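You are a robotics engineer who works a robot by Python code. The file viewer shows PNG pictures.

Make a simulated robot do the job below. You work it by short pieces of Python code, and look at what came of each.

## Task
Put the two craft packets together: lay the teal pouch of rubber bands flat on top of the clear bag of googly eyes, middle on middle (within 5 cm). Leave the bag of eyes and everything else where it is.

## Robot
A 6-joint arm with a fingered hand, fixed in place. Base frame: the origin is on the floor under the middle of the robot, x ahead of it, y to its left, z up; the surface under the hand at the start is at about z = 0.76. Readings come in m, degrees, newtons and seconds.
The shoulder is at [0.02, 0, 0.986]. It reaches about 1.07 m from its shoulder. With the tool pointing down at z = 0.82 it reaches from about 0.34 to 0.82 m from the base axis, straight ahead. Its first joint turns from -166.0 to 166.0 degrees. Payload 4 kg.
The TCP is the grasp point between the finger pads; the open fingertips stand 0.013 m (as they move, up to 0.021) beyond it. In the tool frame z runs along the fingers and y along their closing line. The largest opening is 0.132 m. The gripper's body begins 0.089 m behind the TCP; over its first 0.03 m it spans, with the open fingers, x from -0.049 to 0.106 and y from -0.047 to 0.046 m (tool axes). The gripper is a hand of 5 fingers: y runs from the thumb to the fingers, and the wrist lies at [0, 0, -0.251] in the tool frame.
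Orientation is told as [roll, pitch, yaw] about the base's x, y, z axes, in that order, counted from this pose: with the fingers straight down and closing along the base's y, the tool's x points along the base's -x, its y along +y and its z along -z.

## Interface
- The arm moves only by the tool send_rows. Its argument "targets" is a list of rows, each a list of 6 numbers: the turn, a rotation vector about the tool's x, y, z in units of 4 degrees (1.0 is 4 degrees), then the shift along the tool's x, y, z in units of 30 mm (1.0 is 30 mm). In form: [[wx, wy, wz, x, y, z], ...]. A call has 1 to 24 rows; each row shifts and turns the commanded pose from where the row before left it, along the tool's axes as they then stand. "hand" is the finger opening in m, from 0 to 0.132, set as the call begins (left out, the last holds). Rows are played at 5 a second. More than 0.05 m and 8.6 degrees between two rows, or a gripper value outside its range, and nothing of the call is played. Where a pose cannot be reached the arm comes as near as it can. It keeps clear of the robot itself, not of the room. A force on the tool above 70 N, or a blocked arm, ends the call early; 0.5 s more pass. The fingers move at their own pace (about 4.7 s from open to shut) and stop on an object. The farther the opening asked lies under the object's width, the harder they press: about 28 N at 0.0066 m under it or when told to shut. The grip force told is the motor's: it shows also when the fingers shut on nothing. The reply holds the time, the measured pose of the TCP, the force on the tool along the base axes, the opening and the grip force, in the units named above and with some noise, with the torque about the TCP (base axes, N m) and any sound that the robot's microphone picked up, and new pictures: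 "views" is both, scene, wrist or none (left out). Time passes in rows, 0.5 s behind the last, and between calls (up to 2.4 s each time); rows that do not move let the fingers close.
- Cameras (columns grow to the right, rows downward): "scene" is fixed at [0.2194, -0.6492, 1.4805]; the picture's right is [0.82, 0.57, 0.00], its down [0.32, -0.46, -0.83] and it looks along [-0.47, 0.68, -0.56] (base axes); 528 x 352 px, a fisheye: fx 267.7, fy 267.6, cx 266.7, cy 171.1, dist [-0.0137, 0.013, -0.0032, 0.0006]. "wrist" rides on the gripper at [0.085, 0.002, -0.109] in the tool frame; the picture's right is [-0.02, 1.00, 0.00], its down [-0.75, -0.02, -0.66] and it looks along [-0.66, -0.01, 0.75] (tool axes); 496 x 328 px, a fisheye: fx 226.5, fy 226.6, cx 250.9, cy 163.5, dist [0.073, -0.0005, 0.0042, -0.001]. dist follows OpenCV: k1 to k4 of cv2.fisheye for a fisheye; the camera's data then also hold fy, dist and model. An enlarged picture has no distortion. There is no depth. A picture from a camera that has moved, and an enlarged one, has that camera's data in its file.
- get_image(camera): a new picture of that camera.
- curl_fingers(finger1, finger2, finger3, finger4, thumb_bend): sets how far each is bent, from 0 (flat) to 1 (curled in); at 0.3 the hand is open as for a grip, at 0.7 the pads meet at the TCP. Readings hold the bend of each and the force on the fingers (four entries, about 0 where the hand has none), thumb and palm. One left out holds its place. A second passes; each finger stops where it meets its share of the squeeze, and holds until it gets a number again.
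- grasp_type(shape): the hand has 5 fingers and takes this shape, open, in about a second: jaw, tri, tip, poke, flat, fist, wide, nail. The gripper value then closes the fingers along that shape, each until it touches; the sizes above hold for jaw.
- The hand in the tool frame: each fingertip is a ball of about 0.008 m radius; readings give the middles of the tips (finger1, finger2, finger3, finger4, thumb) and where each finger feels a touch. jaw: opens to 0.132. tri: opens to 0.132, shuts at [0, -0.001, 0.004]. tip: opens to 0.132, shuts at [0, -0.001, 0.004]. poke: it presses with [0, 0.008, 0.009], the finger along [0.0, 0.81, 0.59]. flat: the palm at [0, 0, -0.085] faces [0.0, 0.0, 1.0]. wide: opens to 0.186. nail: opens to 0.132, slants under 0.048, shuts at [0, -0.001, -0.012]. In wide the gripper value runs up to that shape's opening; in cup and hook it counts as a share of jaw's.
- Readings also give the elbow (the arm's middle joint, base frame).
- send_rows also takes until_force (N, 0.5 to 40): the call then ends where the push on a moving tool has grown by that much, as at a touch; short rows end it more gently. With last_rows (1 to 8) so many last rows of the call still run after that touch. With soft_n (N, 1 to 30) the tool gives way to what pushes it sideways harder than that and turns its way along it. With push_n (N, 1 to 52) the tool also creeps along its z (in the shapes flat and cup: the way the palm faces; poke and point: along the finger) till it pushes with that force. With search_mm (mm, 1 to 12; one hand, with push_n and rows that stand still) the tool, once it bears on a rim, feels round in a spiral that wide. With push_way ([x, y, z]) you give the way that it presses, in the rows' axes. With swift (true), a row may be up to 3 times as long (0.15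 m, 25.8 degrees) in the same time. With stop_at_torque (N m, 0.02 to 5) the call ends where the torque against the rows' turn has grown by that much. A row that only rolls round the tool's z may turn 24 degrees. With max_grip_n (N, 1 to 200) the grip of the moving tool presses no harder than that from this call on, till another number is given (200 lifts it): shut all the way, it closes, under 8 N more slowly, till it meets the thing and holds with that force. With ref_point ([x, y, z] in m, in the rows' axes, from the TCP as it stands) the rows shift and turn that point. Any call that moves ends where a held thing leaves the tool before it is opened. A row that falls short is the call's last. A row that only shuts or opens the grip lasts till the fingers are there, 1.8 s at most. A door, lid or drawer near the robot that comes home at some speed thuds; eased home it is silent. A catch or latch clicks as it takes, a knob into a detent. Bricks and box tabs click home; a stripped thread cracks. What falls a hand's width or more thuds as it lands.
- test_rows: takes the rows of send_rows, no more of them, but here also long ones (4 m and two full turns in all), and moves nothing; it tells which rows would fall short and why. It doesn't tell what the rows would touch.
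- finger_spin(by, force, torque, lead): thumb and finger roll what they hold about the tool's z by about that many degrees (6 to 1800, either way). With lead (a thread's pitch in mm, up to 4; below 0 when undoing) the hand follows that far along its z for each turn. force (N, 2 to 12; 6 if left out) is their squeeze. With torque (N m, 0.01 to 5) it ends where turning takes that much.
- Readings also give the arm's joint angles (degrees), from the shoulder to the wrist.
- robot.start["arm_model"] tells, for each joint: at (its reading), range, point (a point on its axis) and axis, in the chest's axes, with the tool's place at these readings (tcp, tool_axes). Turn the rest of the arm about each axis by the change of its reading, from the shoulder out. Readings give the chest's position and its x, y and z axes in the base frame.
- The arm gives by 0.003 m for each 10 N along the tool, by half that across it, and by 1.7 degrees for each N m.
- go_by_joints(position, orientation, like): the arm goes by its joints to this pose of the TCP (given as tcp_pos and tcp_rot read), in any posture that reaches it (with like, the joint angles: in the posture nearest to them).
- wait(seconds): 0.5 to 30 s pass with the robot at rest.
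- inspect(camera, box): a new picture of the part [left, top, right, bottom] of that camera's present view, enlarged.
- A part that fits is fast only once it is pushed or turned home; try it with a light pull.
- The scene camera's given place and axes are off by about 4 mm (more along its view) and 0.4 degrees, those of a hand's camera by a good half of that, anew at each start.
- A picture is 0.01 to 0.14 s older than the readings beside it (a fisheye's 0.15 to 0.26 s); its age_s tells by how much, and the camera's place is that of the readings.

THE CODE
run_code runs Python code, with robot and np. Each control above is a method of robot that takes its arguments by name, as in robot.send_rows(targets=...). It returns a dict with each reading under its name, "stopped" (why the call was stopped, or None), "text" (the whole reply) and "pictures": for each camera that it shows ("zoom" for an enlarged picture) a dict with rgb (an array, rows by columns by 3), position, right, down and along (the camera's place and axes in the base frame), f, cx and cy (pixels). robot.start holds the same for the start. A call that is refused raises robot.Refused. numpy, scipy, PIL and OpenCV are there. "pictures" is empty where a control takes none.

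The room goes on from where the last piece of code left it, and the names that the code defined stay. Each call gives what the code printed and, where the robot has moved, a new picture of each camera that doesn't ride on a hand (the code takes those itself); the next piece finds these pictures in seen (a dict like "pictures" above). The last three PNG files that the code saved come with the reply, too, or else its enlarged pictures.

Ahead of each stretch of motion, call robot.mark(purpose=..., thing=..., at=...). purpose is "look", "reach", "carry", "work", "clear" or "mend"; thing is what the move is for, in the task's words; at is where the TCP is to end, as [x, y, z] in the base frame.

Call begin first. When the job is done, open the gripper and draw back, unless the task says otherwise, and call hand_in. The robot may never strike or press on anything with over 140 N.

Request:
begin()

```text
The code runs in /workdir/runs/start0.
time_s: 0.0
tcp_pos: [0.4667, 0.3488, 0.9776]
tcp_rot: [0.0, 0.0, 0.0]
wrist_force: [0.2, 0.1, -0.5]
ft_torque: [-0.01, 0.01, -0.03]
opening: 0.1317
gripper_force: 0.1
shape: jaw
bend: [0.3, 0.3, 0.3, 0.3, 0.3]
finger forces: [0.1, 0.0, 0.0, 0.0, 0.0, 0.1]
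fingertips: [[0.0348, 0.0738, 0.0059], [0.0121, 0.0739, 0.0054], [-0.0117, 0.0743, 0.0048], [-0.035, 0.0738, 0.0049], [-0.0004, -0.0769, 0.0037]]
joint angles: [-38.0, 26.4, 0.0, 94.1, 0.0, 59.5, -52.0]
elbow: [0.2074, 0.1478, 1.3764]
chest position: [-0.0, -0.0005, 0.9852]
chest axes: [[1.0, 0.0, 0.0], [0.0, 1.0, 0.0], [0.0, 0.0, 1.0]]
at 0 s; pictures: scene
```

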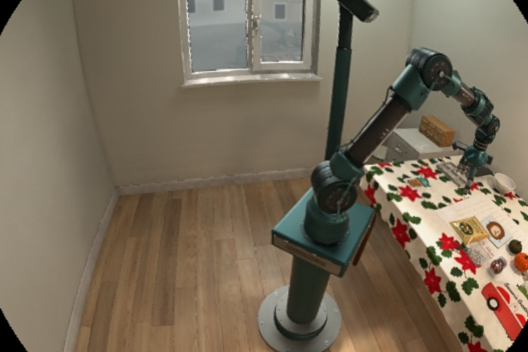

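```python
from PIL import Image
import cv2
print(robot.start.keys())
print(robot.start['arm_model'])
r=robot.get_image(camera='wrist')
w0=r['pictures']['wrist']
print({k:v for k,v in w0.items() if k!='rgb'})
Image.fromarray(w0['rgb']).resize((1488,984),Image.LANCZOS).save('w0.png')
r=robot.inspect(camera='scene',box=[380,130,528,290])
z0=r['pictures']['zoom']
print({k:v for k,v in z0.items() if k!='rgb'}, z0['rgb'].shape)
Image.fromarray(z0['rgb']).save('z0.png')
```

```text
dict_keys(['stopped', 'text', 'time_s', 'tcp_pos', 'tcp_rot', 'wrist_force', 'ft_torque', 'opening', 'gripper_force', 'shape', 'bend', 'finger forces', 'fingertips', 'joint angles', 'elbow', 'chest position', 'chest axes', 'pictures', 'arm_model'])
{'at': [-38.04, 26.39, 0.0, 94.12, 0.0, 59.48, -51.96], 'range': [[-164.0, 164.0], [-84.0, 118.0], [0.0, 0.0], [2.0, 147.0], [-84.0, 84.0], [-115.0, 115.0], [-172.0, 172.0]], 'point': [[0.02, 0.0, -0.1761], [0.02, 0.0, 0.0], [0.0678, 0.0374, 0.1222], [0.2077, 0.1468, 0.3894], [0.4092, 0.3045, 0.2854], [0.4662, 0.3492, 0.2428], [0.4662, 0.3492, 0.1728]], 'axis': [[0.0, 0.0, -1.0], [-0.6162, 0.7876, 0.0], [0.0, 0.0, 0.0], [-0.6162, 0.7876, 0.0], [-0.3998, -0.3128, -0.8616], [-0.6163, 0.7875, 0.0], [0.0001, 0.0001, -1.0]], 'slides': [False, False, False, False, False, False, False], 'tcp': [0.4662, 0.3492, -0.0086], 'tool_axes': [[-1.0, 0.0, -0.0001], [0.0, 1.0, 0.0001], [0.0001, 0.0001, -1.0]]}
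{'position': array([0.3801, 0.3508, 1.0859]), 'right': array([1.860e-02, 9.998e-01, 2.000e-04]), 'down': array([ 0.7526, -0.0141,  0.6583]), 'along': array([ 0.6582, -0.0121, -0.7527]), 'f': 226.5, 'cx': 250.9, 'cy': 163.5, 'fy': 226.6, 'dist': array([ 0.073 , -0.0005,  0.0042, -0.001 ]), 'model': 'fisheye', 'age_s': 0.244}
{'position': array([ 0.2194, -0.6492,  1.4805]), 'right': array([0.8208, 0.5713, 0.    ]), 'down': array([ 0.318 , -0.4569, -0.8308]), 'along': array([-0.4746,  0.6819, -0.5566]), 'f': 430.1, 'cx': -196.0, 'cy': 150.2, 'age_s': 0.244} (528, 528, 3)
at 0 s; pictures: w0.png, z0.png
```

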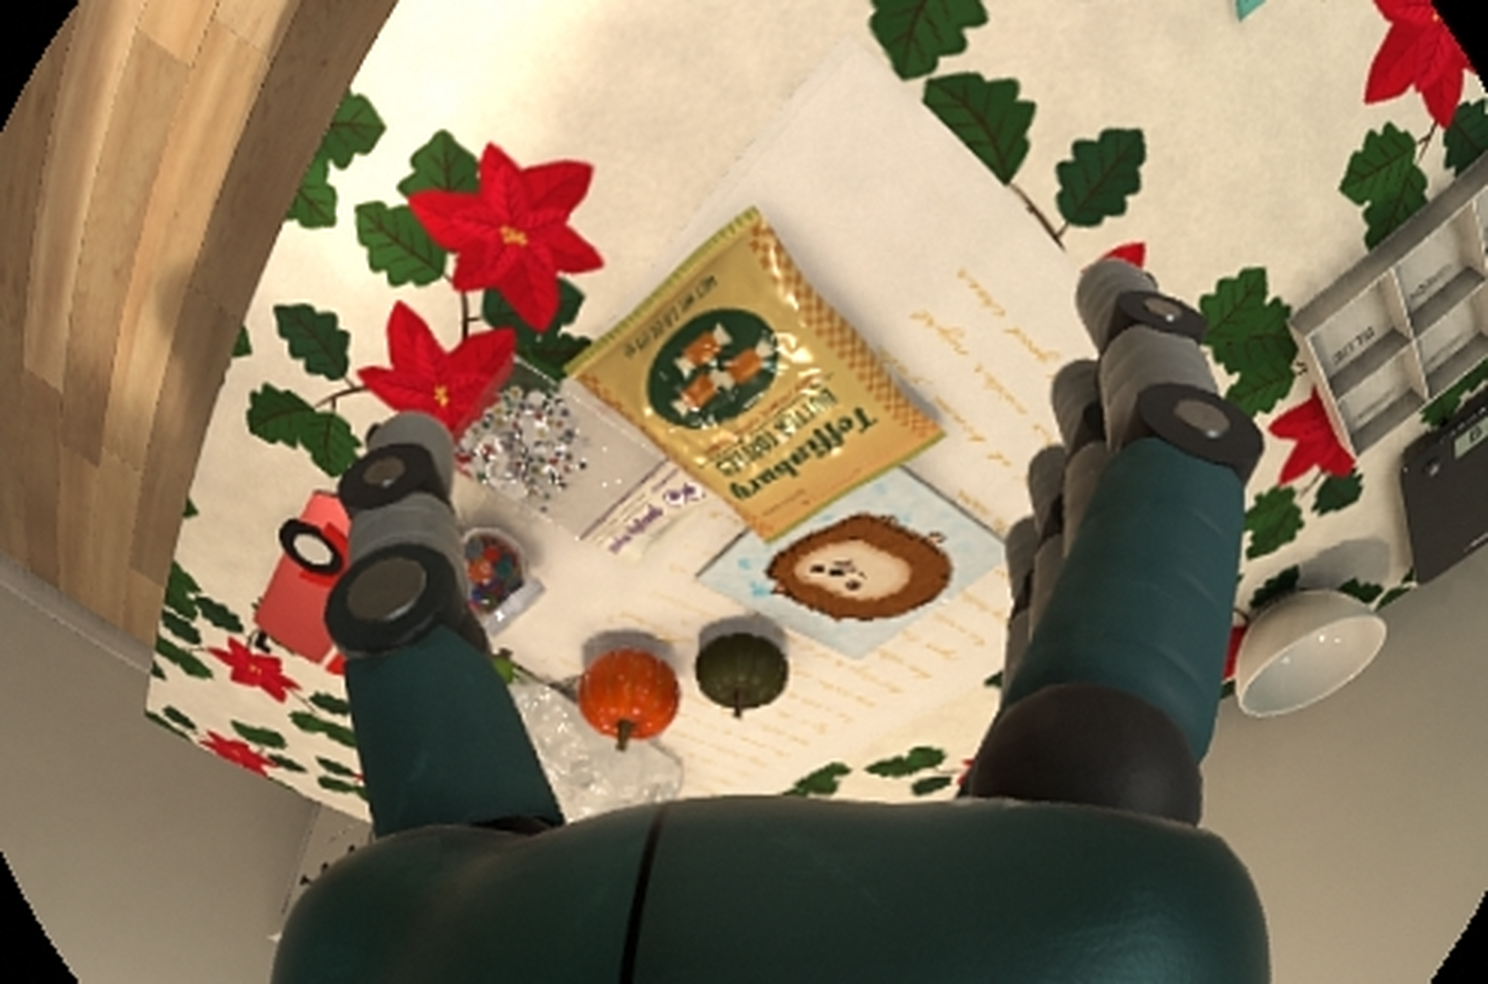

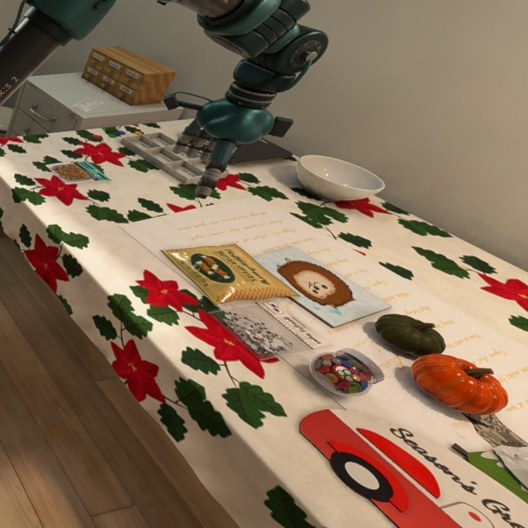

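```python
def zoom(cam,box,name,scale=2):
    r=robot.inspect(camera=cam,box=box)
    z=r['pictures']['zoom']
    im=Image.fromarray(z['rgb']); im=im.resize((im.width*scale,im.height*scale),Image.LANCZOS); im.save(name)
    print({k:v for k,v in z.items() if k!='rgb'}, z['rgb'].shape)
    return z
z1=zoom('scene',[400,165,440,200],'z1.png')
z2=zoom('scene',[455,225,510,275],'z2.png')
z3=zoom('wrist',[135,100,255,200],'z3.png')
```

```text
{'position': array([ 0.2194, -0.6492,  1.4805]), 'right': array([0.8208, 0.5713, 0.    ]), 'down': array([ 0.318 , -0.4569, -0.8308]), 'along': array([-0.4746,  0.6819, -0.5566]), 'f': 1969.7, 'cx': -1025.5, 'cy': 164.9, 'age_s': 0.244} (528, 528, 3)
{'position': array([ 0.2194, -0.6492,  1.4805]), 'right': array([0.8208, 0.5713, 0.    ]), 'down': array([ 0.318 , -0.4569, -0.8308]), 'along': array([-0.4746,  0.6819, -0.5566]), 'f': 981.3, 'cx': -852.4, 'cy': -153.0, 'age_s': 0.244} (528, 528, 3)
{'position': array([0.3801, 0.3508, 1.0859]), 'right': array([1.860e-02, 9.998e-01, 2.000e-04]), 'down': array([ 0.7526, -0.0141,  0.6583]), 'along': array([ 0.6582, -0.0121, -0.7527]), 'f': 854.1, 'cx': 479.9, 'cy': 305.0, 'age_s': 0.244} (496, 496, 3)
at 0 s; pictures: z1.png, z2.png, z3.png
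```

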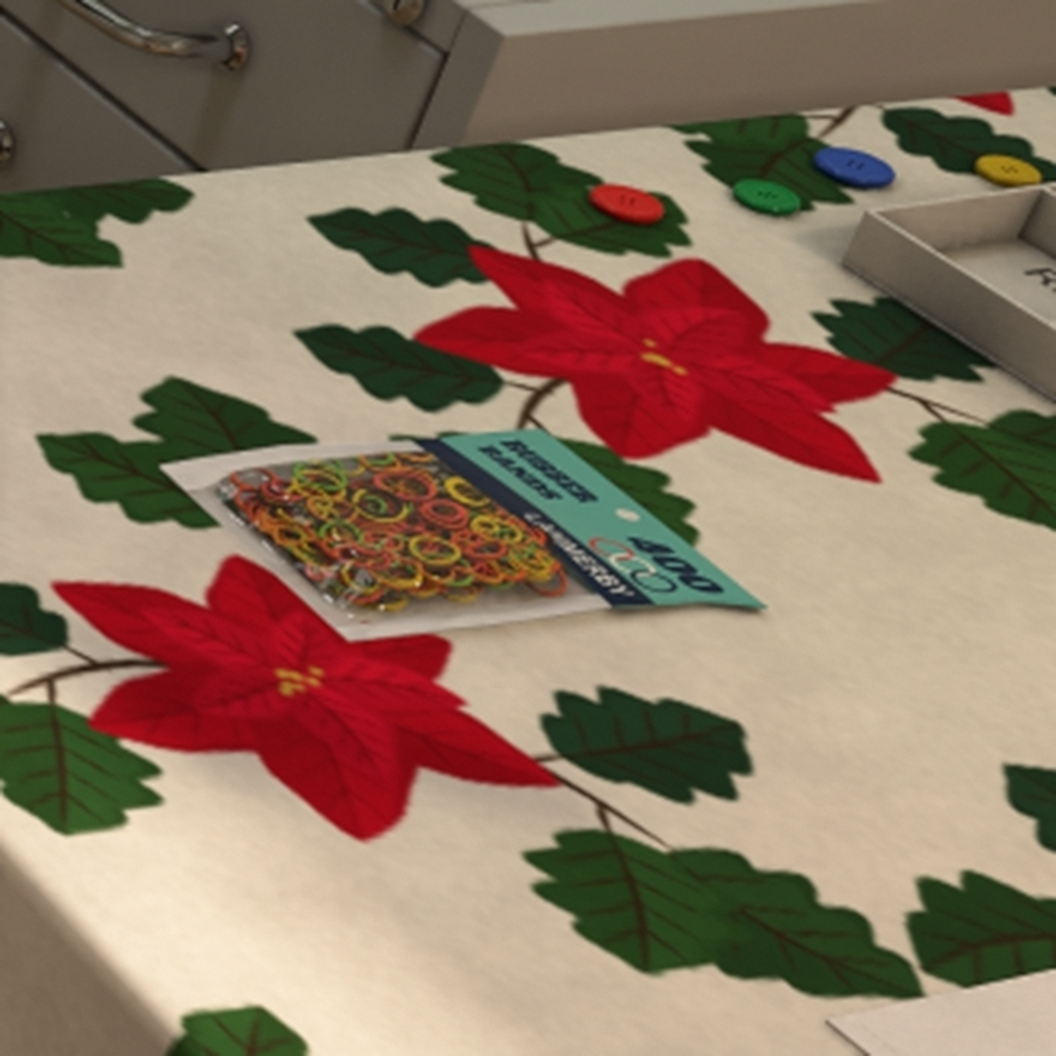

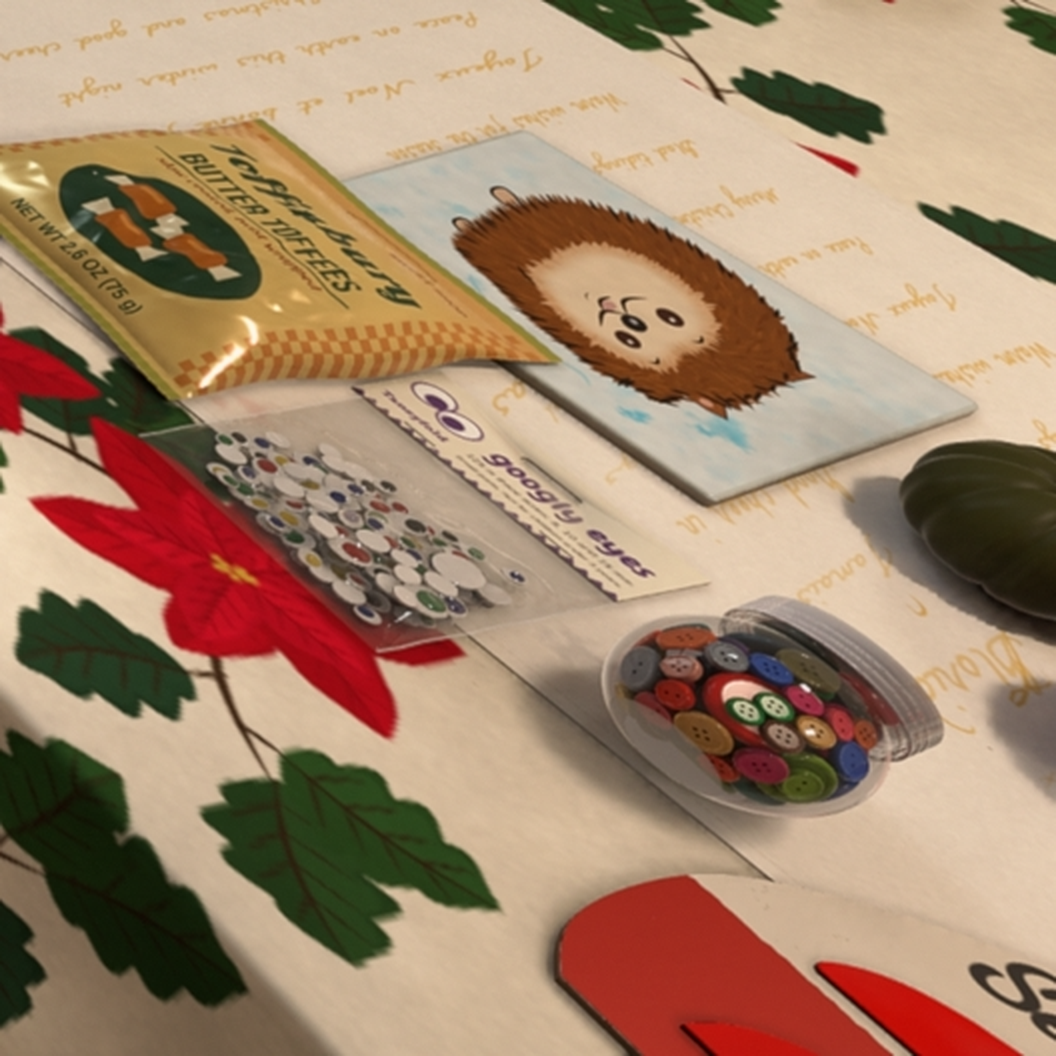

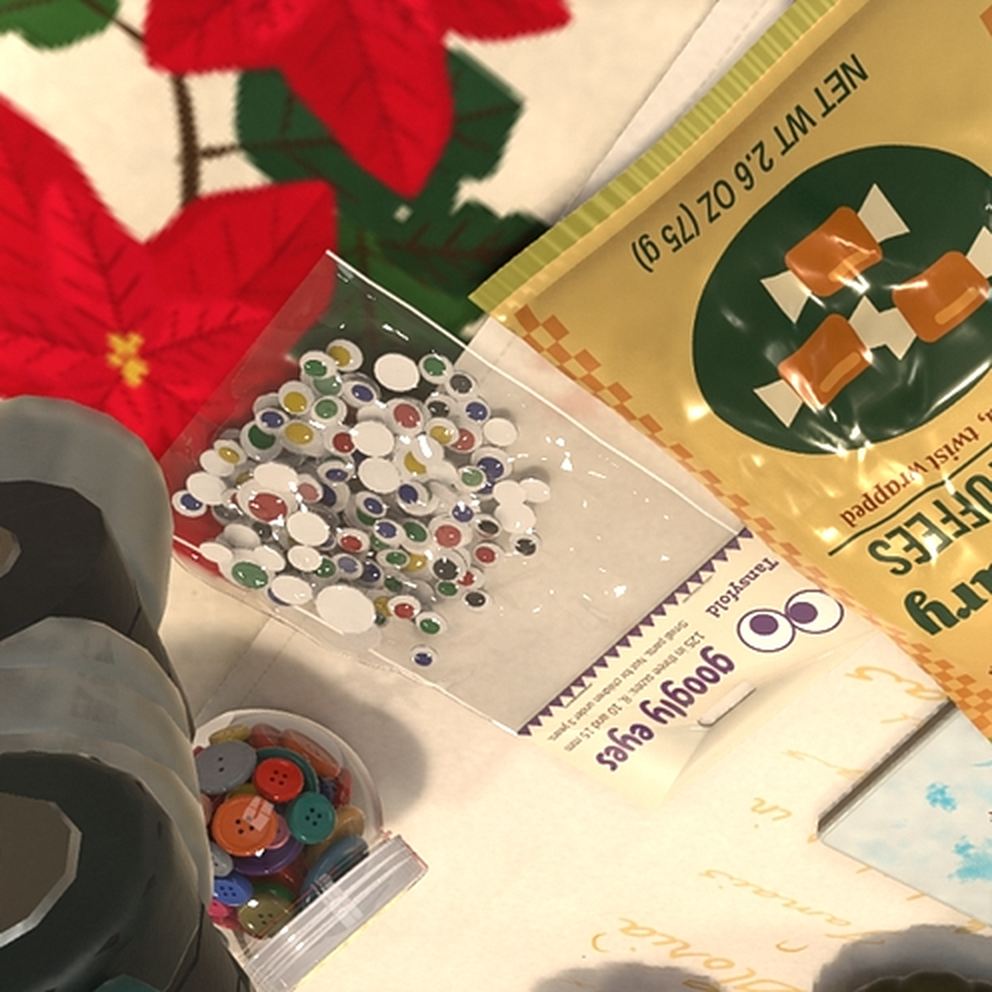

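```python
np.set_printoptions(precision=4,suppress=True)
def ray(p,u,v,scale=1):
    u=(u+0.5)/scale-0.5; v=(v+0.5)/scale-0.5
    if p.get('model')=='fisheye':
        K=np.array([[p['f'],0,p['cx']],[0,p['fy'],p['cy']],[0,0,1]])
        xy=cv2.fisheye.undistortPoints(np.array([[[u,v]]],float),K,np.array(p['dist'],float))[0,0]
    else:
        xy=[(u-p['cx'])/p['f'],(v-p['cy'])/p['f']]
    d=xy[0]*np.array(p['right'])+xy[1]*np.array(p['down'])+np.array(p['along'])
    return np.array(p['position']),d/np.linalg.norm(d)
def onz(p,u,v,z,scale=1):
    o,d=ray(p,u,v,scale); return o+d*(z-o[2])/d[2]
def tri(*rs):
    A=np.zeros((3,3));b=np.zeros(3)
    for o,d in rs:
        M=np.eye(3)-np.outer(d,d);A+=M;b+=M@o
    x=np.linalg.solve(A,b)
    return x,[float(np.linalg.norm(np.cross(x-o,d))) for o,d in rs]
pairs={'flower':((233,570),(126,358)),'bagcornerA':((138,437),(329,251)),'header_near':((616,600),(520,735)),'card':((712,503),(819,835)),'toffee':((170,400),(470,297)),'single eye':((517,576),(423,657)),'bigwhite':((458,572),(345,608)),'petal':((92,417),(331,181))}
for k,(a,b) in pairs.items():
    print(k,tri(ray(z2,*a,2),ray(z3,*b,2)))
print('pouch')
P=[onz(z1,*uv,0.762,2) for uv in [(161,467),(545,430),(767,607),(350,641)]]
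for i in range(4): print(P[i],np.linalg.norm(P[i]-P[(i+1)%4]))
print(np.mean(P,0))
print('eyes')
E=[onz(z2,*uv,0.762,2) for uv in [(138,437),(440,370),(709,583),(378,652)]]
for i in range(4): print(E[i],np.linalg.norm(E[i]-E[(i+1)%4]))
print(np.mean(E,0))
z4=zoom('wrist',[380,0,470,60],'z4.png')
z5=zoom('scene',[406,173,432,193],'z5.png')
```

```text
flower (array([0.5884, 0.1593, 0.76  ]), [0.001794799077759224, 0.0017947990777590981])
bagcornerA (array([0.5612, 0.2128, 0.7616]), [0.00155521524280824, 0.00155521524280833])
header_near (array([0.7086, 0.226 , 0.7616]), [0.0018637952439077767, 0.0018637952439079144])
card (array([0.7494, 0.3041, 0.7629]), [0.0020238633517604106, 0.002023863351760135])
toffee (array([0.5724, 0.2411, 0.7633]), [0.0019486441055551807, 0.001948644105555155])
single eye (array([0.6741, 0.2091, 0.7683]), [0.0023789882843958405, 0.0023789882843957993])
bigwhite (array([0.6541, 0.1951, 0.7713]), [0.001970911099695307, 0.0019709110996956043])
petal (array([0.5465, 0.2165, 0.7594]), [0.0018860622049987792, 0.0018860622049986671])
pouch
[0.216  0.5619 0.762 ] 0.1320804823229397
[0.3117 0.6528 0.762 ] 0.09230305092103383
[0.3769 0.5874 0.762 ] 0.13288217656369666
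[0.2779 0.4988 0.762 ] 0.08838420453229007
[0.2956 0.5752 0.762 ]
eyes
[0.5628 0.2132 0.762 ] 0.1608122569933282
[0.6728 0.3305 0.762 ] 0.10043932999091346
[0.7422 0.2579 0.762 ] 0.15728578751543773
[0.6313 0.1464 0.762 ] 0.0956826178537922
[0.6522 0.237  0.762 ]
{'position': array([0.3801, 0.3508, 1.0859]), 'right': array([0.0186, 0.9998, 0.0002]), 'down': array([ 0.7526, -0.0141,  0.6583]), 'along': array([ 0.6582, -0.0121, -0.7527]), 'f': 536.1, 'cx': -355.9, 'cy': 708.1, 'age_s': 0.244} (496, 496, 3)
{'position': array([ 0.2194, -0.6492,  1.4805]), 'right': array([0.8208, 0.5713, 0.    ]), 'down': array([ 0.318 , -0.4569, -0.8308]), 'along': array([-0.4746,  0.6819, -0.5566]), 'f': 1969.7, 'cx': -1007.2, 'cy': 162.5, 'age_s': 0.244} (528, 528, 3)
at 0 s; pictures: z4.png, z5.png
```

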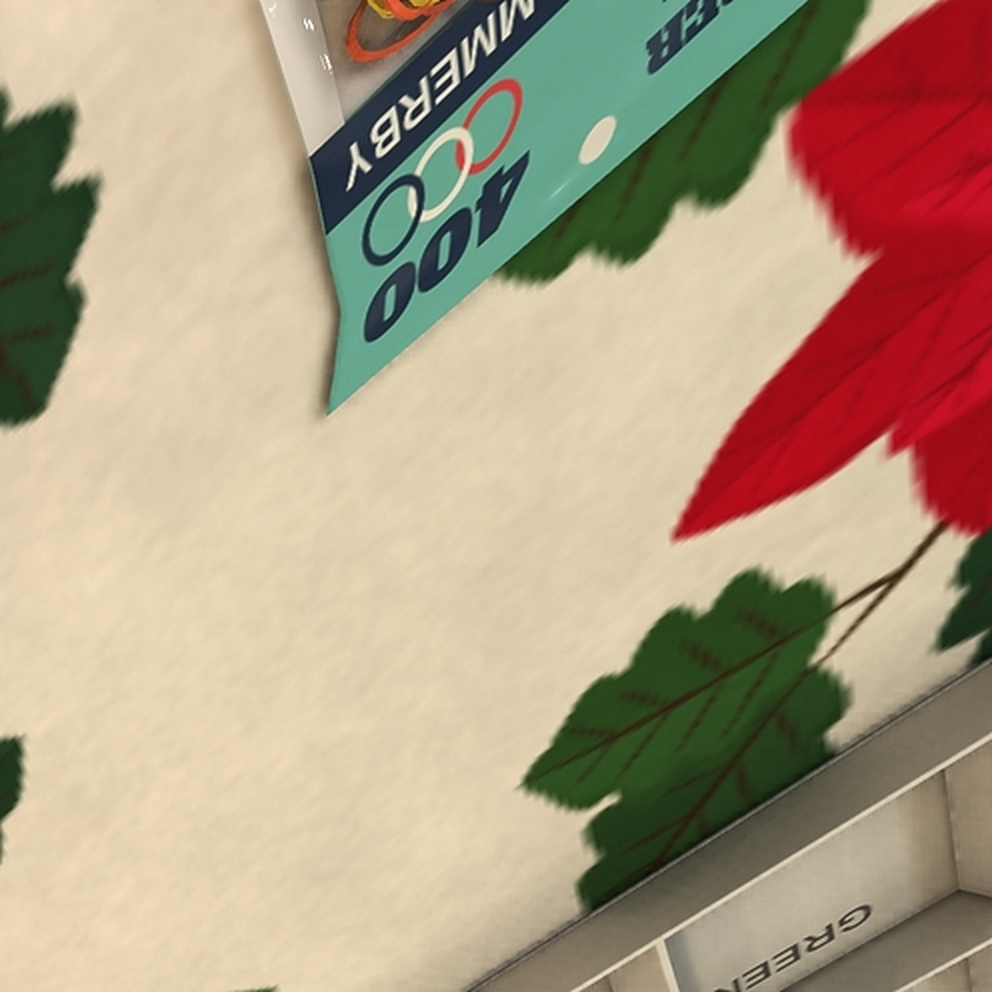

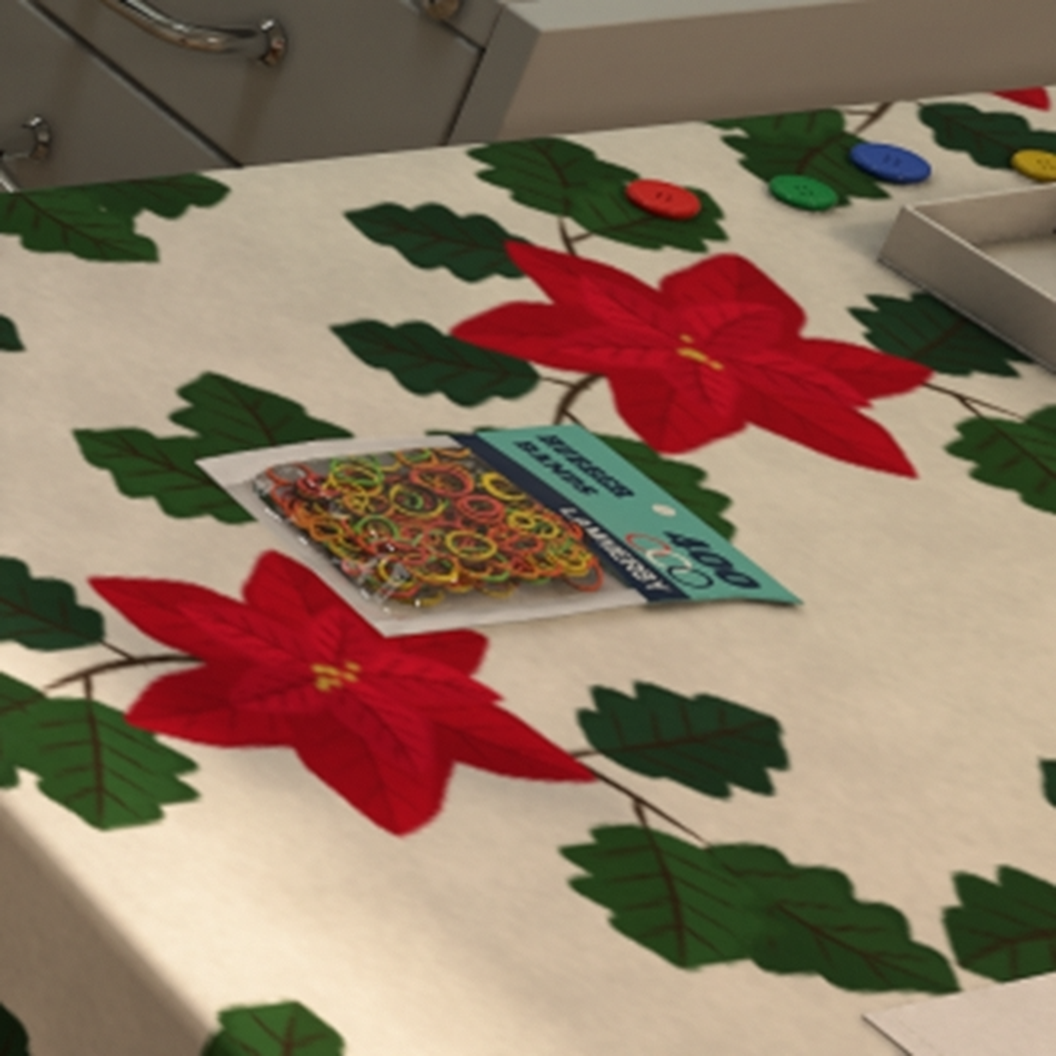

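```python
pairs={'corner':((767,607),(328,415)),'hole':((628,514),(598,140)),'navy':((611,608),(308,157)),'navy2':((652,604),(326,234)),'petal':((880,482),(672,542))}
for k,(a,b) in pairs.items():
    print(k,tri(ray(z1,*a,2),ray(z4,*b,2)))
def proj(p,X):
    X=np.atleast_2d(X)-np.array(p['position'])
    c=np.stack([X@np.array(p['right']),X@np.array(p['down']),X@np.array(p['along'])],-1)
    if p.get('model')=='fisheye':
        r=np.hypot(c[:,0],c[:,1]);th=np.arctan2(r,c[:,2]);k=p['dist']
        td=th*(1+k[0]*th**2+k[1]*th**4+k[2]*th**6+k[3]*th**8)
        return np.stack([p['f']*td*c[:,0]/np.maximum(r,1e-9)+p['cx'],p['fy']*td*c[:,1]/np.maximum(r,1e-9)+p['cy']],-1)
    return np.stack([p['f']*c[:,0]/c[:,2]+p['cx'],p['f']*c[:,1]/c[:,2]+p['cy']],-1)
def ortho(p,c,ang,z,half=0.15,N=900,name=None,grid=True):
    a=np.array([np.cos(np.radians(ang)),np.sin(np.radians(ang)),0]);b=np.array([-a[1],a[0],0])
    s=(np.arange(N)+0.5-N/2)/(N/2)*half
    U,V=np.meshgrid(s,-s)
    X=np.array([c[0],c[1],z])+U.reshape(-1,1)*a+V.reshape(-1,1)*b
    uv=proj(p,X).astype(np.float32).reshape(N,N,2)
    im=cv2.remap(np.ascontiguousarray(p['rgb']),uv[...,0],uv[...,1],cv2.INTER_CUBIC)
    if grid:
        for t in np.arange(-0.3,0.301,0.05):
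            q=int(round(N/2+t/half*N/2))
            cv2.line(im,(q,0),(q,N),(0,120,255),1);cv2.line(im,(0,q),(N,q),(0,120,255),1)
    if name: Image.fromarray(im).save(name)
    return im
z6=robot.inspect(camera='wrist',box=[120,70,290,230])['pictures']['zoom']
ortho(z6,[0.652,0.237],46,0.763,name='o1.png')
ortho(z2,[0.652,0.237],46,0.763,name='o2.png')
ortho(z1,[0.2956,0.5752],42.7,0.762,name='o3.png');
```

```text
corner (array([0.3746, 0.5751, 0.7694]), [0.0007328513269599167, 0.0007328513269599417])
hole (array([0.3363, 0.6021, 0.7706]), [0.0004024186973050709, 0.0004024186973049294])
navy (array([0.3373, 0.5488, 0.7691]), [0.000499135493946406, 0.0004991354939464111])
navy2 (array([0.3473, 0.5592, 0.7683]), [0.00031311161886307025, 0.0003131116188630112])
petal (array([0.3976, 0.6665, 0.7698]), [0.0008365705797231705, 0.0008365705797233436])
at 0 s; pictures: o1.png, o2.png, o3.png
```

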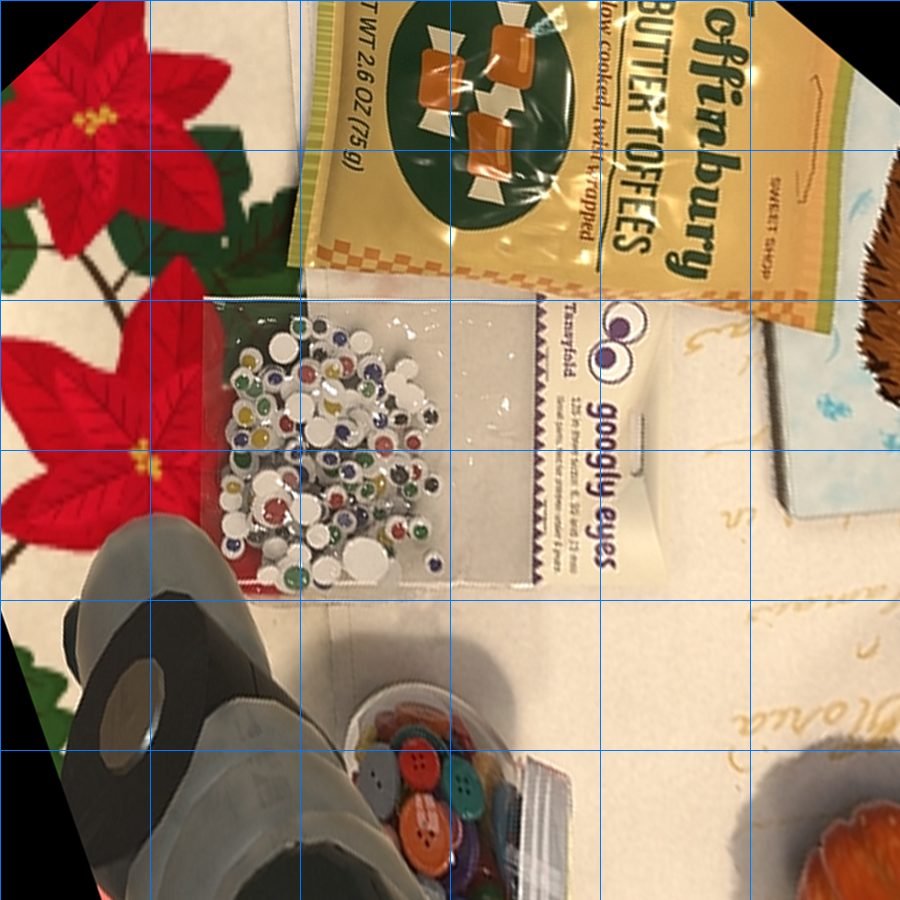

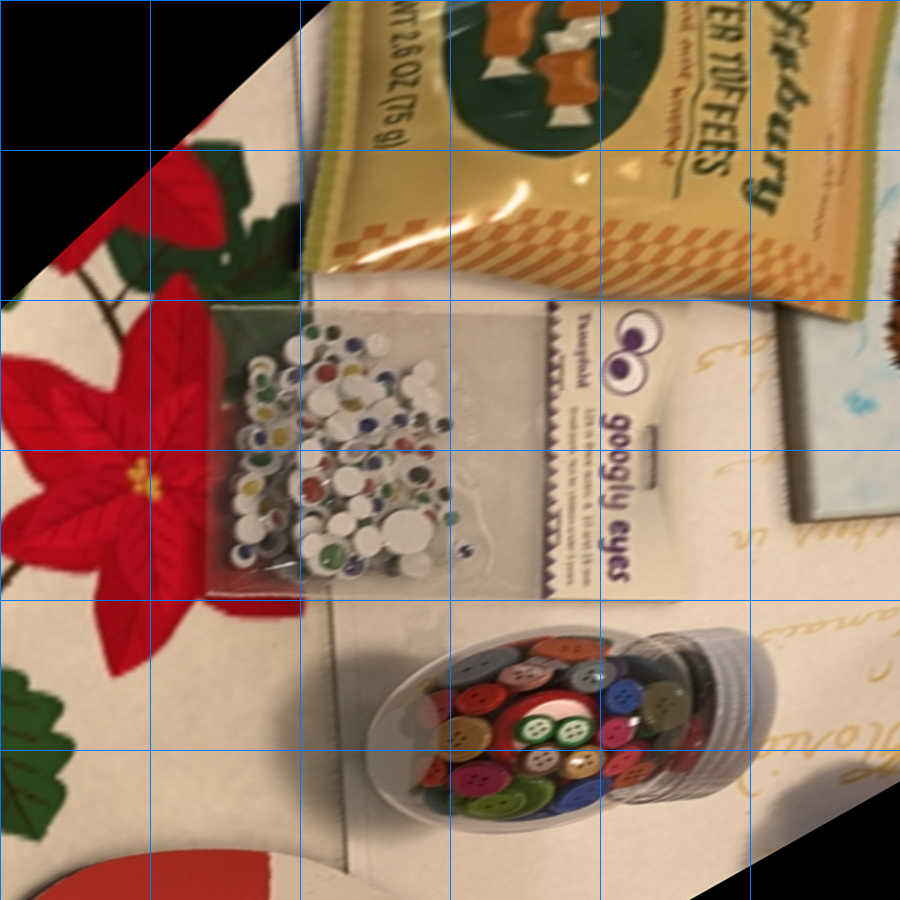

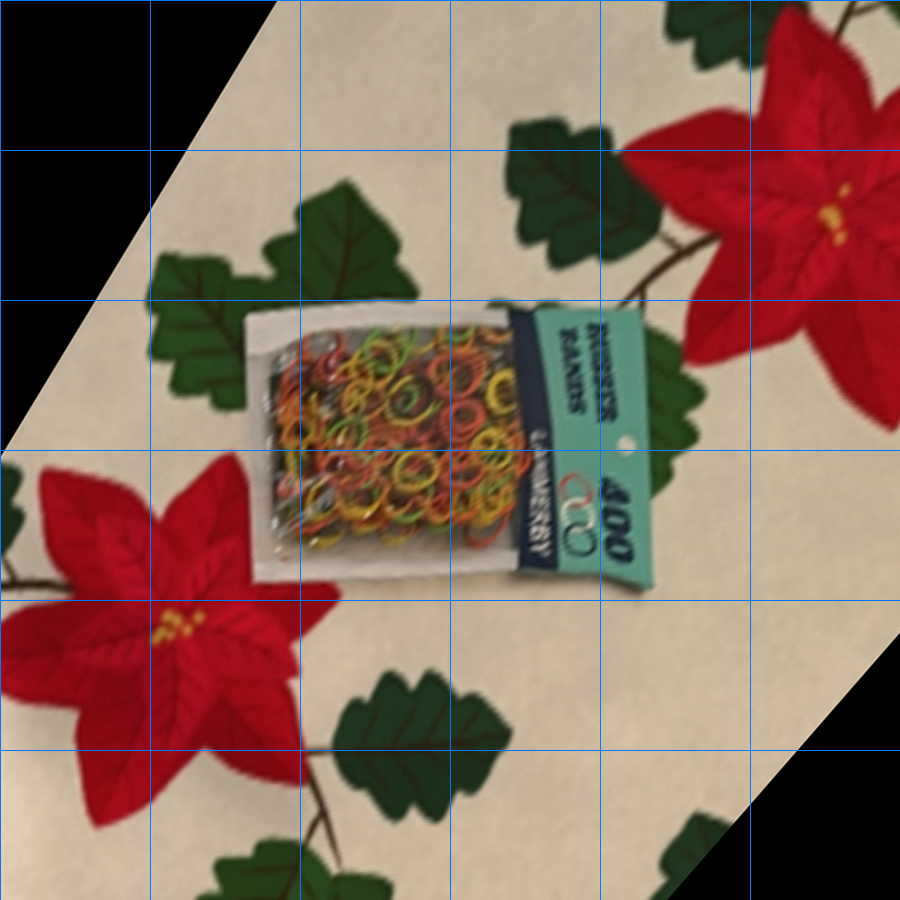

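```python
from scipy.spatial.transform import Rotation as Rot, Slerp
R0=np.diag([-1.,1,-1])
def RPY(r,p,y): return Rot.from_euler('xyz',[r,p,y],degrees=True).as_matrix()@R0
cmd={'p':np.array(robot.start['tcp_pos'],float),'R':RPY(*robot.start['tcp_rot'])}
def rows_from(poses,p=None,R=None):
    p=cmd['p'] if p is None else p; R=cmd['R'] if R is None else R
    out=[]
    for q,S in poses:
        w=Rot.from_matrix(R.T@S).as_rotvec(degrees=True)/4
        t=R.T@(q-p)/0.03
        out.append([float(x) for x in (*w,*t)]);p,R=q,S
    return out
def ease(n):
    t=np.arange(1,n+1)/n; return t*t*(3-2*t)
def curve(ctrl,R1,n):
    pts=[cmd['p']]+[np.array(c,float) for c in ctrl]
    sl=Slerp([0,1],Rot.from_matrix([cmd['R'],R1]))
    out=[]
    for s in ease(n):
        q=pts
        while len(q)>1: q=[a*(1-s)+b*s for a,b in zip(q[:-1],q[1:])]
        out.append((q[0],sl(min(s,1)).as_matrix()))
    return out
def play(poses,**kw):
    r=robot.send_rows(targets=rows_from(poses),**kw)
    if r['stopped'] is None and 'push_n' not in kw:
        cmd['p'],cmd['R']=poses[-1]
    else:
        cmd['p']=np.array(r['tcp_pos'],float);cmd['R']=RPY(*r['tcp_rot'])
    print(r['text'])
    return r
tgt=[0.290,0.567,0.85]
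poses=curve([[0.33,0.52,0.96],tgt],RPY(0,0,43),14)
print(np.round(rows_from(poses),2))
t=robot.test_rows(targets=rows_from(poses));print(t['text'])
robot.mark(purpose='reach',thing='teal pouch of rubber bands',at=[0.290,0.567,0.774])
r=play(poses,hand=0.115,views='wrist')
w1=robot.get_image(camera='wrist')['pictures']['wrist']
Image.fromarray(w1['rgb']).resize((1488,984),Image.LANCZOS).save('w1.png')
z7=zoom('wrist',[160,5,340,175],'z7.png')
```

```text
[[ 0.    0.   -0.16  0.13  0.17  0.02]
 [ 0.    0.   -0.44  0.36  0.46  0.06]
 [ 0.    0.   -0.67  0.51  0.69  0.11]
 [ 0.    0.   -0.86  0.57  0.86  0.17]
 [ 0.    0.   -1.    0.57  0.97  0.25]
 [ 0.    0.   -1.1   0.5   1.01  0.34]
 [ 0.    0.   -1.14  0.4   0.98  0.42]
 [ 0.    0.   -1.14  0.28  0.89  0.49]
 [ 0.    0.   -1.1   0.18  0.77  0.53]
 [ 0.    0.   -1.    0.1   0.62  0.54]
 [ 0.    0.   -0.86  0.04  0.46  0.51]
 [ 0.    0.   -0.67  0.01  0.31  0.43]
 [ 0.    0.   -0.44 -0.    0.18  0.29]
 [ 0.    0.   -0.16 -0.    0.06  0.11]]
every row is in reach
fingertips at the last pose, as now bent (base frame): [[0.213, 0.598, 0.844], [0.23, 0.613, 0.844], [0.248, 0.63, 0.844], [0.265, 0.645, 0.844], [0.341, 0.512, 0.846]]
time_s: 3.3
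tcp_pos: [0.2901, 0.5677, 0.8496]
tcp_rot: [0.2, 0.0, 43.0]
wrist_force: [0.0, 0.0, 0.3]
ft_torque: [0.01, -0.01, -0.01]
opening: 0.1134
gripper_force: 0.0
shape: jaw
bend: [0.35, 0.35, 0.35, 0.35, 0.36]
finger forces: [0.0, 0.0, 0.0, 0.0, 0.0, 0.0]
fingertips: [[0.0351, 0.0656, 0.0055], [0.0119, 0.0654, 0.0057], [-0.012, 0.065, 0.0051], [-0.0353, 0.065, 0.0054], [0.0, -0.0678, 0.0028]]
joint angles: [-64.6, 41.2, 0.0, 89.3, -0.3, 49.5, -68.2]
elbow: [0.1621, 0.2987, 1.302]
joints allow a turn about the tool's z of: [240.0, -100.0]
chest position: [-0.0, -0.0005, 0.9852]
chest axes: [[1.0, 0.0, 0.0], [0.0, 1.0, 0.0], [0.0, 0.0, 1.0]]
{'position': array([0.2262, 0.5102, 0.9596]), 'right': array([-0.6661,  0.7458,  0.0025]), 'down': array([0.5624, 0.5001, 0.6584]), 'along': array([ 0.4899,  0.44  , -0.7526]), 'f': 517.4, 'cx': 250.6, 'cy': 452.7, 'age_s': 0.218} (496, 496, 3)
at 3 s; pictures: scene, w1.png, z7.png
```

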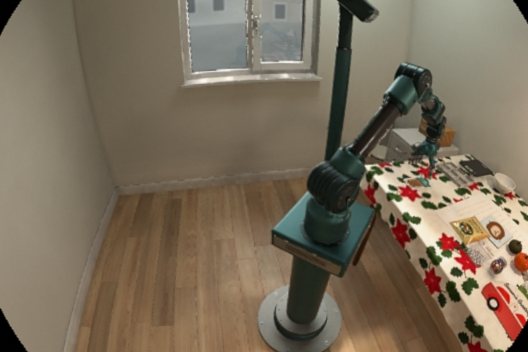

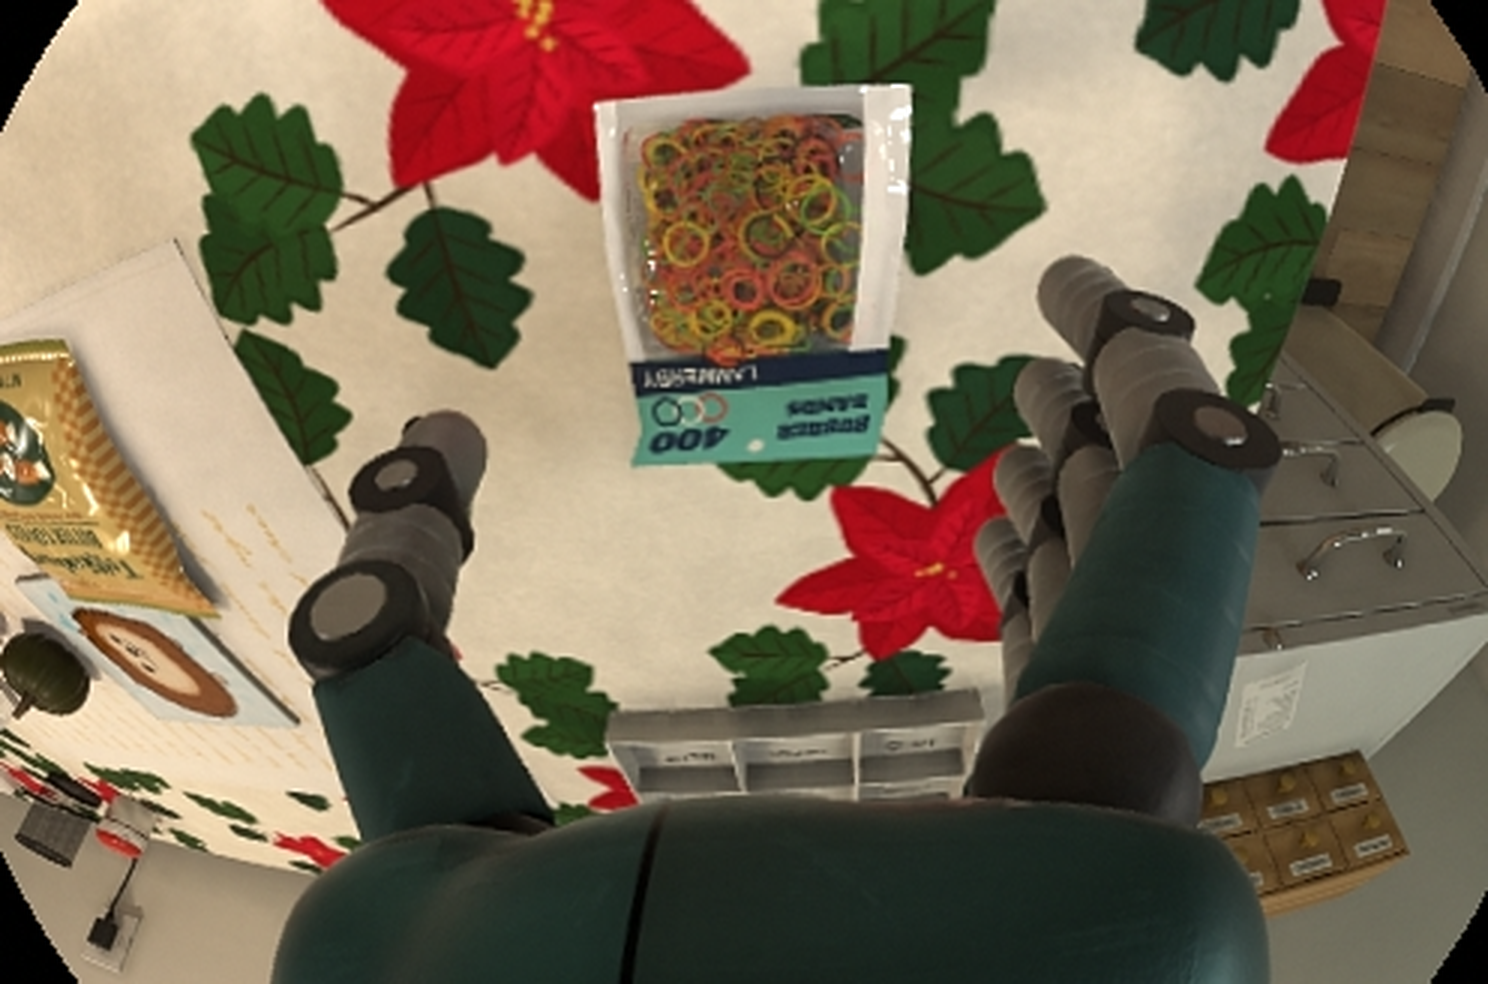

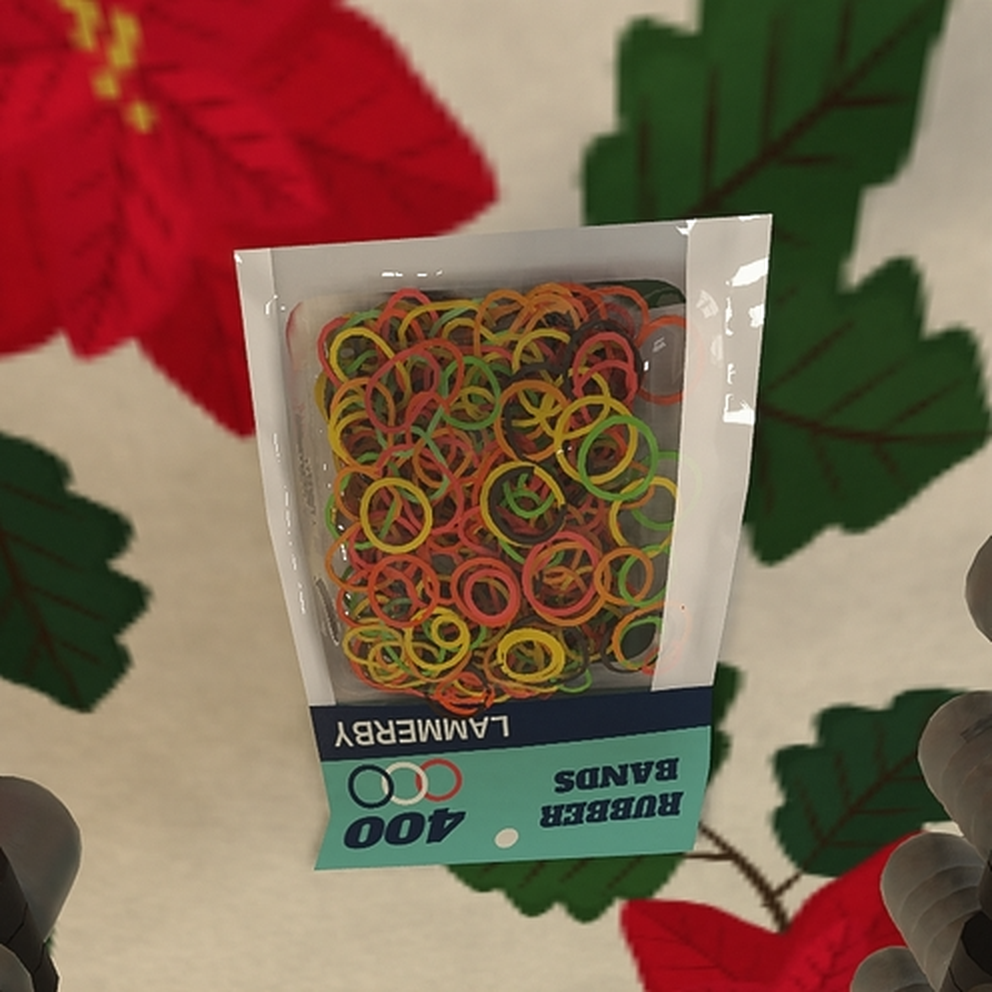

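```python
pairs={'c_teal_near':((767,607),(314,869)),'c_teal_far':((545,430),(694,851)),'c_bot_far':((161,467),(772,213)),'c_bot_near':((350,641),(234,251)),'hole':((628,514),(507,838)),'navy':((611,608),(309,705)),'navy_far':((412,439),(711,686)),
'yellowring':((435,548),(396,514)),'yellow2':((468,490),(530,655)),'pink':((446,510),(487,592)),'green':((318,476),(618,458)),
'T petal':((232,554),(498,193)),'T petal2':((447,637),(243,436)),'T leaf':((316,440),(772,564))}
for k,(a,b) in pairs.items():
    print(k,tri(ray(z1,*a,2),ray(z7,*b,2)))
for k,(a,b) in {'corner':((314,869),(328,415)),'hole':((507,838),(598,140)),'navy':((309,705),(308,157)),'navy2':((321,762),(326,234))}.items():
    print('ww',k,tri(ray(z7,*a,2),ray(z4,*b,2)))
print('ww petal',tri(ray(w1,776,600,3),ray(z4,672,542,2)))
ortho(z7,[0.290,0.567],43,0.764,half=0.1,name='o4.png');
```

```text
c_teal_near (array([0.3758, 0.5828, 0.7641]), [0.0007310346280094854, 0.0007310346280094576])
c_teal_far (array([0.3106, 0.6478, 0.7642]), [0.000912780764354593, 0.0009127807643544371])
c_bot_far (array([0.2161, 0.5596, 0.7634]), [0.00011453890141470202, 0.00011453890141471062])
c_bot_near (array([0.2779, 0.4985, 0.7622]), [6.6014623765099445e-06, 6.601462376466062e-06])
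hole (array([0.337 , 0.6112, 0.7647]), [0.0006602203754839216, 0.0006602203754838508])
navy (array([0.3382, 0.5554, 0.7648]), [0.00031918900447069334, 0.00031918900447071454])
navy_far (array([0.2774, 0.6151, 0.7666]), [0.00020791921701417517, 0.00020791921701414392])
yellowring (array([0.2903, 0.5425, 0.7744]), [0.0003777876653217718, 0.00037778766532174147])
yellow2 (array([0.2943, 0.5787, 0.7756]), [0.0004244333478078229, 0.00042443334780780745])
pink (array([0.2903, 0.564 , 0.7753]), [0.0004194421957930088, 0.0004194421957929378])
green (array([0.2567, 0.5654, 0.7732]), [0.0003593692803571224, 0.0003593692803572079])
T petal (array([0.2427, 0.5254, 0.762 ]), [0.0006614979998738065, 0.0006614979998737468])
T petal2 (array([0.3009, 0.5151, 0.7633]), [0.00010143668182856443, 0.00010143668182872344])
T leaf (array([0.253 , 0.6062, 0.7616]), [0.00026049441578231814, 0.000260494415782429])
ww corner (array([0.3742, 0.5812, 0.7635]), [0.0014724865826108555, 0.00147248658261086])
ww hole (array([0.3354, 0.6093, 0.7644]), [0.001647722935260841, 0.0016477229352609383])
ww navy (array([0.3369, 0.5539, 0.7644]), [0.0017482637341076843, 0.0017482637341077328])
ww navy2 (array([0.3472, 0.5642, 0.764 ]), [0.0018362403594289701, 0.0018362403594287828])
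ww petal (array([0.3974, 0.677 , 0.7607]), [0.0006936852200971085, 0.0006936852200970948])
at 3 s; pictures: o4.png
```

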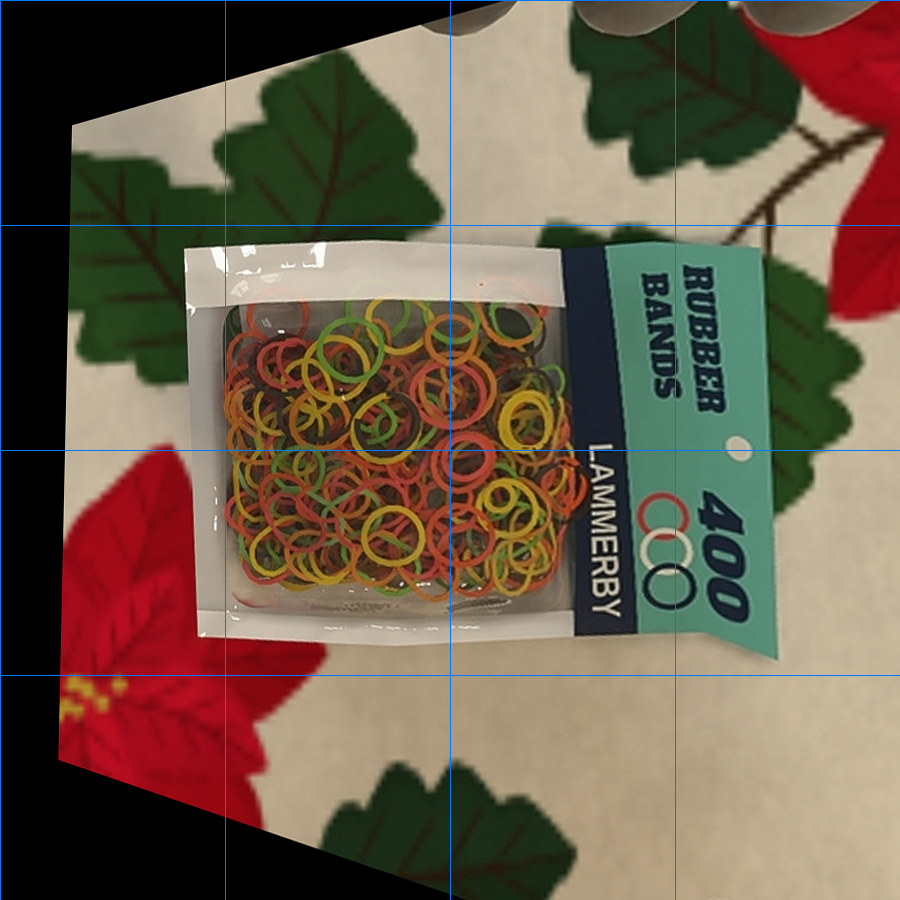

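```python
a=np.array([np.cos(np.radians(43)),np.sin(np.radians(43)),0]);b=np.array([-a[1],a[0],0])
G=np.array([0.290,0.567,0])-0.004*a+0.0025*b
Rg=RPY(0,0,43.3)@Rot.from_rotvec([-1.2,0,0],degrees=True).as_matrix()
robot.mark(purpose='reach',thing='teal pouch of rubber bands',at=[float(G[0]),float(G[1]),0.774])
r=play(curve([G+[0,0,0.81],G+[0,0,0.783]],Rg,6),views='none')
poses=[(G+[0,0,z],Rg) for z in np.arange(0.781,0.7665,-0.002)]
r=play(poses,until_force=2.5,views='none')
w2=robot.get_image(camera='wrist')['pictures']['wrist']
Image.fromarray(w2['rgb']).resize((1488,984),Image.LANCZOS).save('w2.png')
z8=zoom('scene',[400,160,440,200],'z8.png')
```

```text
time_s: 4.9
tcp_pos: [0.2863, 0.5668, 0.7811]
tcp_rot: [0.9, 0.1, 43.5]
wrist_force: [0.0, 0.4, 0.6]
ft_torque: [0.0, 0.0, 0.02]
opening: 0.1134
gripper_force: 0.0
shape: jaw
bend: [0.35, 0.35, 0.35, 0.35, 0.36]
finger forces: [0.0, 0.0, 0.1, 0.0, 0.1, 0.0]
fingertips: [[0.0351, 0.0656, 0.0055], [0.0119, 0.0654, 0.0057], [-0.012, 0.065, 0.0051], [-0.0353, 0.065, 0.0054], [0.0, -0.0678, 0.0028]]
joint angles: [-64.4, 46.1, 0.0, 91.9, -1.1, 41.6, -68.3]
elbow: [0.1738, 0.322, 1.2711]
joints allow a turn about the tool's z of: [240.0, -100.0]
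chest position: [-0.0, -0.0005, 0.9852]
chest axes: [[1.0, 0.0, 0.0], [0.0, 1.0, 0.0], [0.0, 0.0, 1.0]]
time_s: 6.6
tcp_pos: [0.2839, 0.567, 0.7738]
tcp_rot: [0.8, 0.1, 43.5]
wrist_force: [0.5, -0.5, 0.4]
ft_torque: [0.0, -0.03, -0.01]
opening: 0.1134
gripper_force: 0.1
shape: jaw
bend: [0.35, 0.35, 0.35, 0.35, 0.36]
finger forces: [0.1, 0.0, 0.1, 0.0, 0.6, 0.1]
fingertips: [[0.0351, 0.0656, 0.0055], [0.0119, 0.0654, 0.0057], [-0.012, 0.065, 0.0051], [-0.0353, 0.065, 0.0054], [0.0007, -0.0677, 0.0027]]
touch: [-, -, -, -, [0.0006, -0.0681, 0.0122]]
joint angles: [-64.5, 46.9, 0.0, 92.0, -1.0, 40.8, -68.3]
elbow: [0.1762, 0.3243, 1.2683]
joints allow a turn about the tool's z of: [240.0, -100.0]
chest position: [-0.0, -0.0005, 0.9852]
chest axes: [[1.0, 0.0, 0.0], [0.0, 1.0, 0.0], [0.0, 0.0, 1.0]]
stopped in row 6: the force on the tool changed by as much as was asked; the commanded pose now lies on the row's line, as far along as the tool got
{'position': array([ 0.2194, -0.6492,  1.4805]), 'right': array([0.8208, 0.5713, 0.    ]), 'down': array([ 0.318 , -0.4569, -0.8308]), 'along': array([-0.4746,  0.6819, -0.5566]), 'f': 1969.7, 'cx': -1026.0, 'cy': 186.5, 'age_s': 0.232} (528, 528, 3)
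at 7 s; pictures: scene, w2.png, z8.png
```

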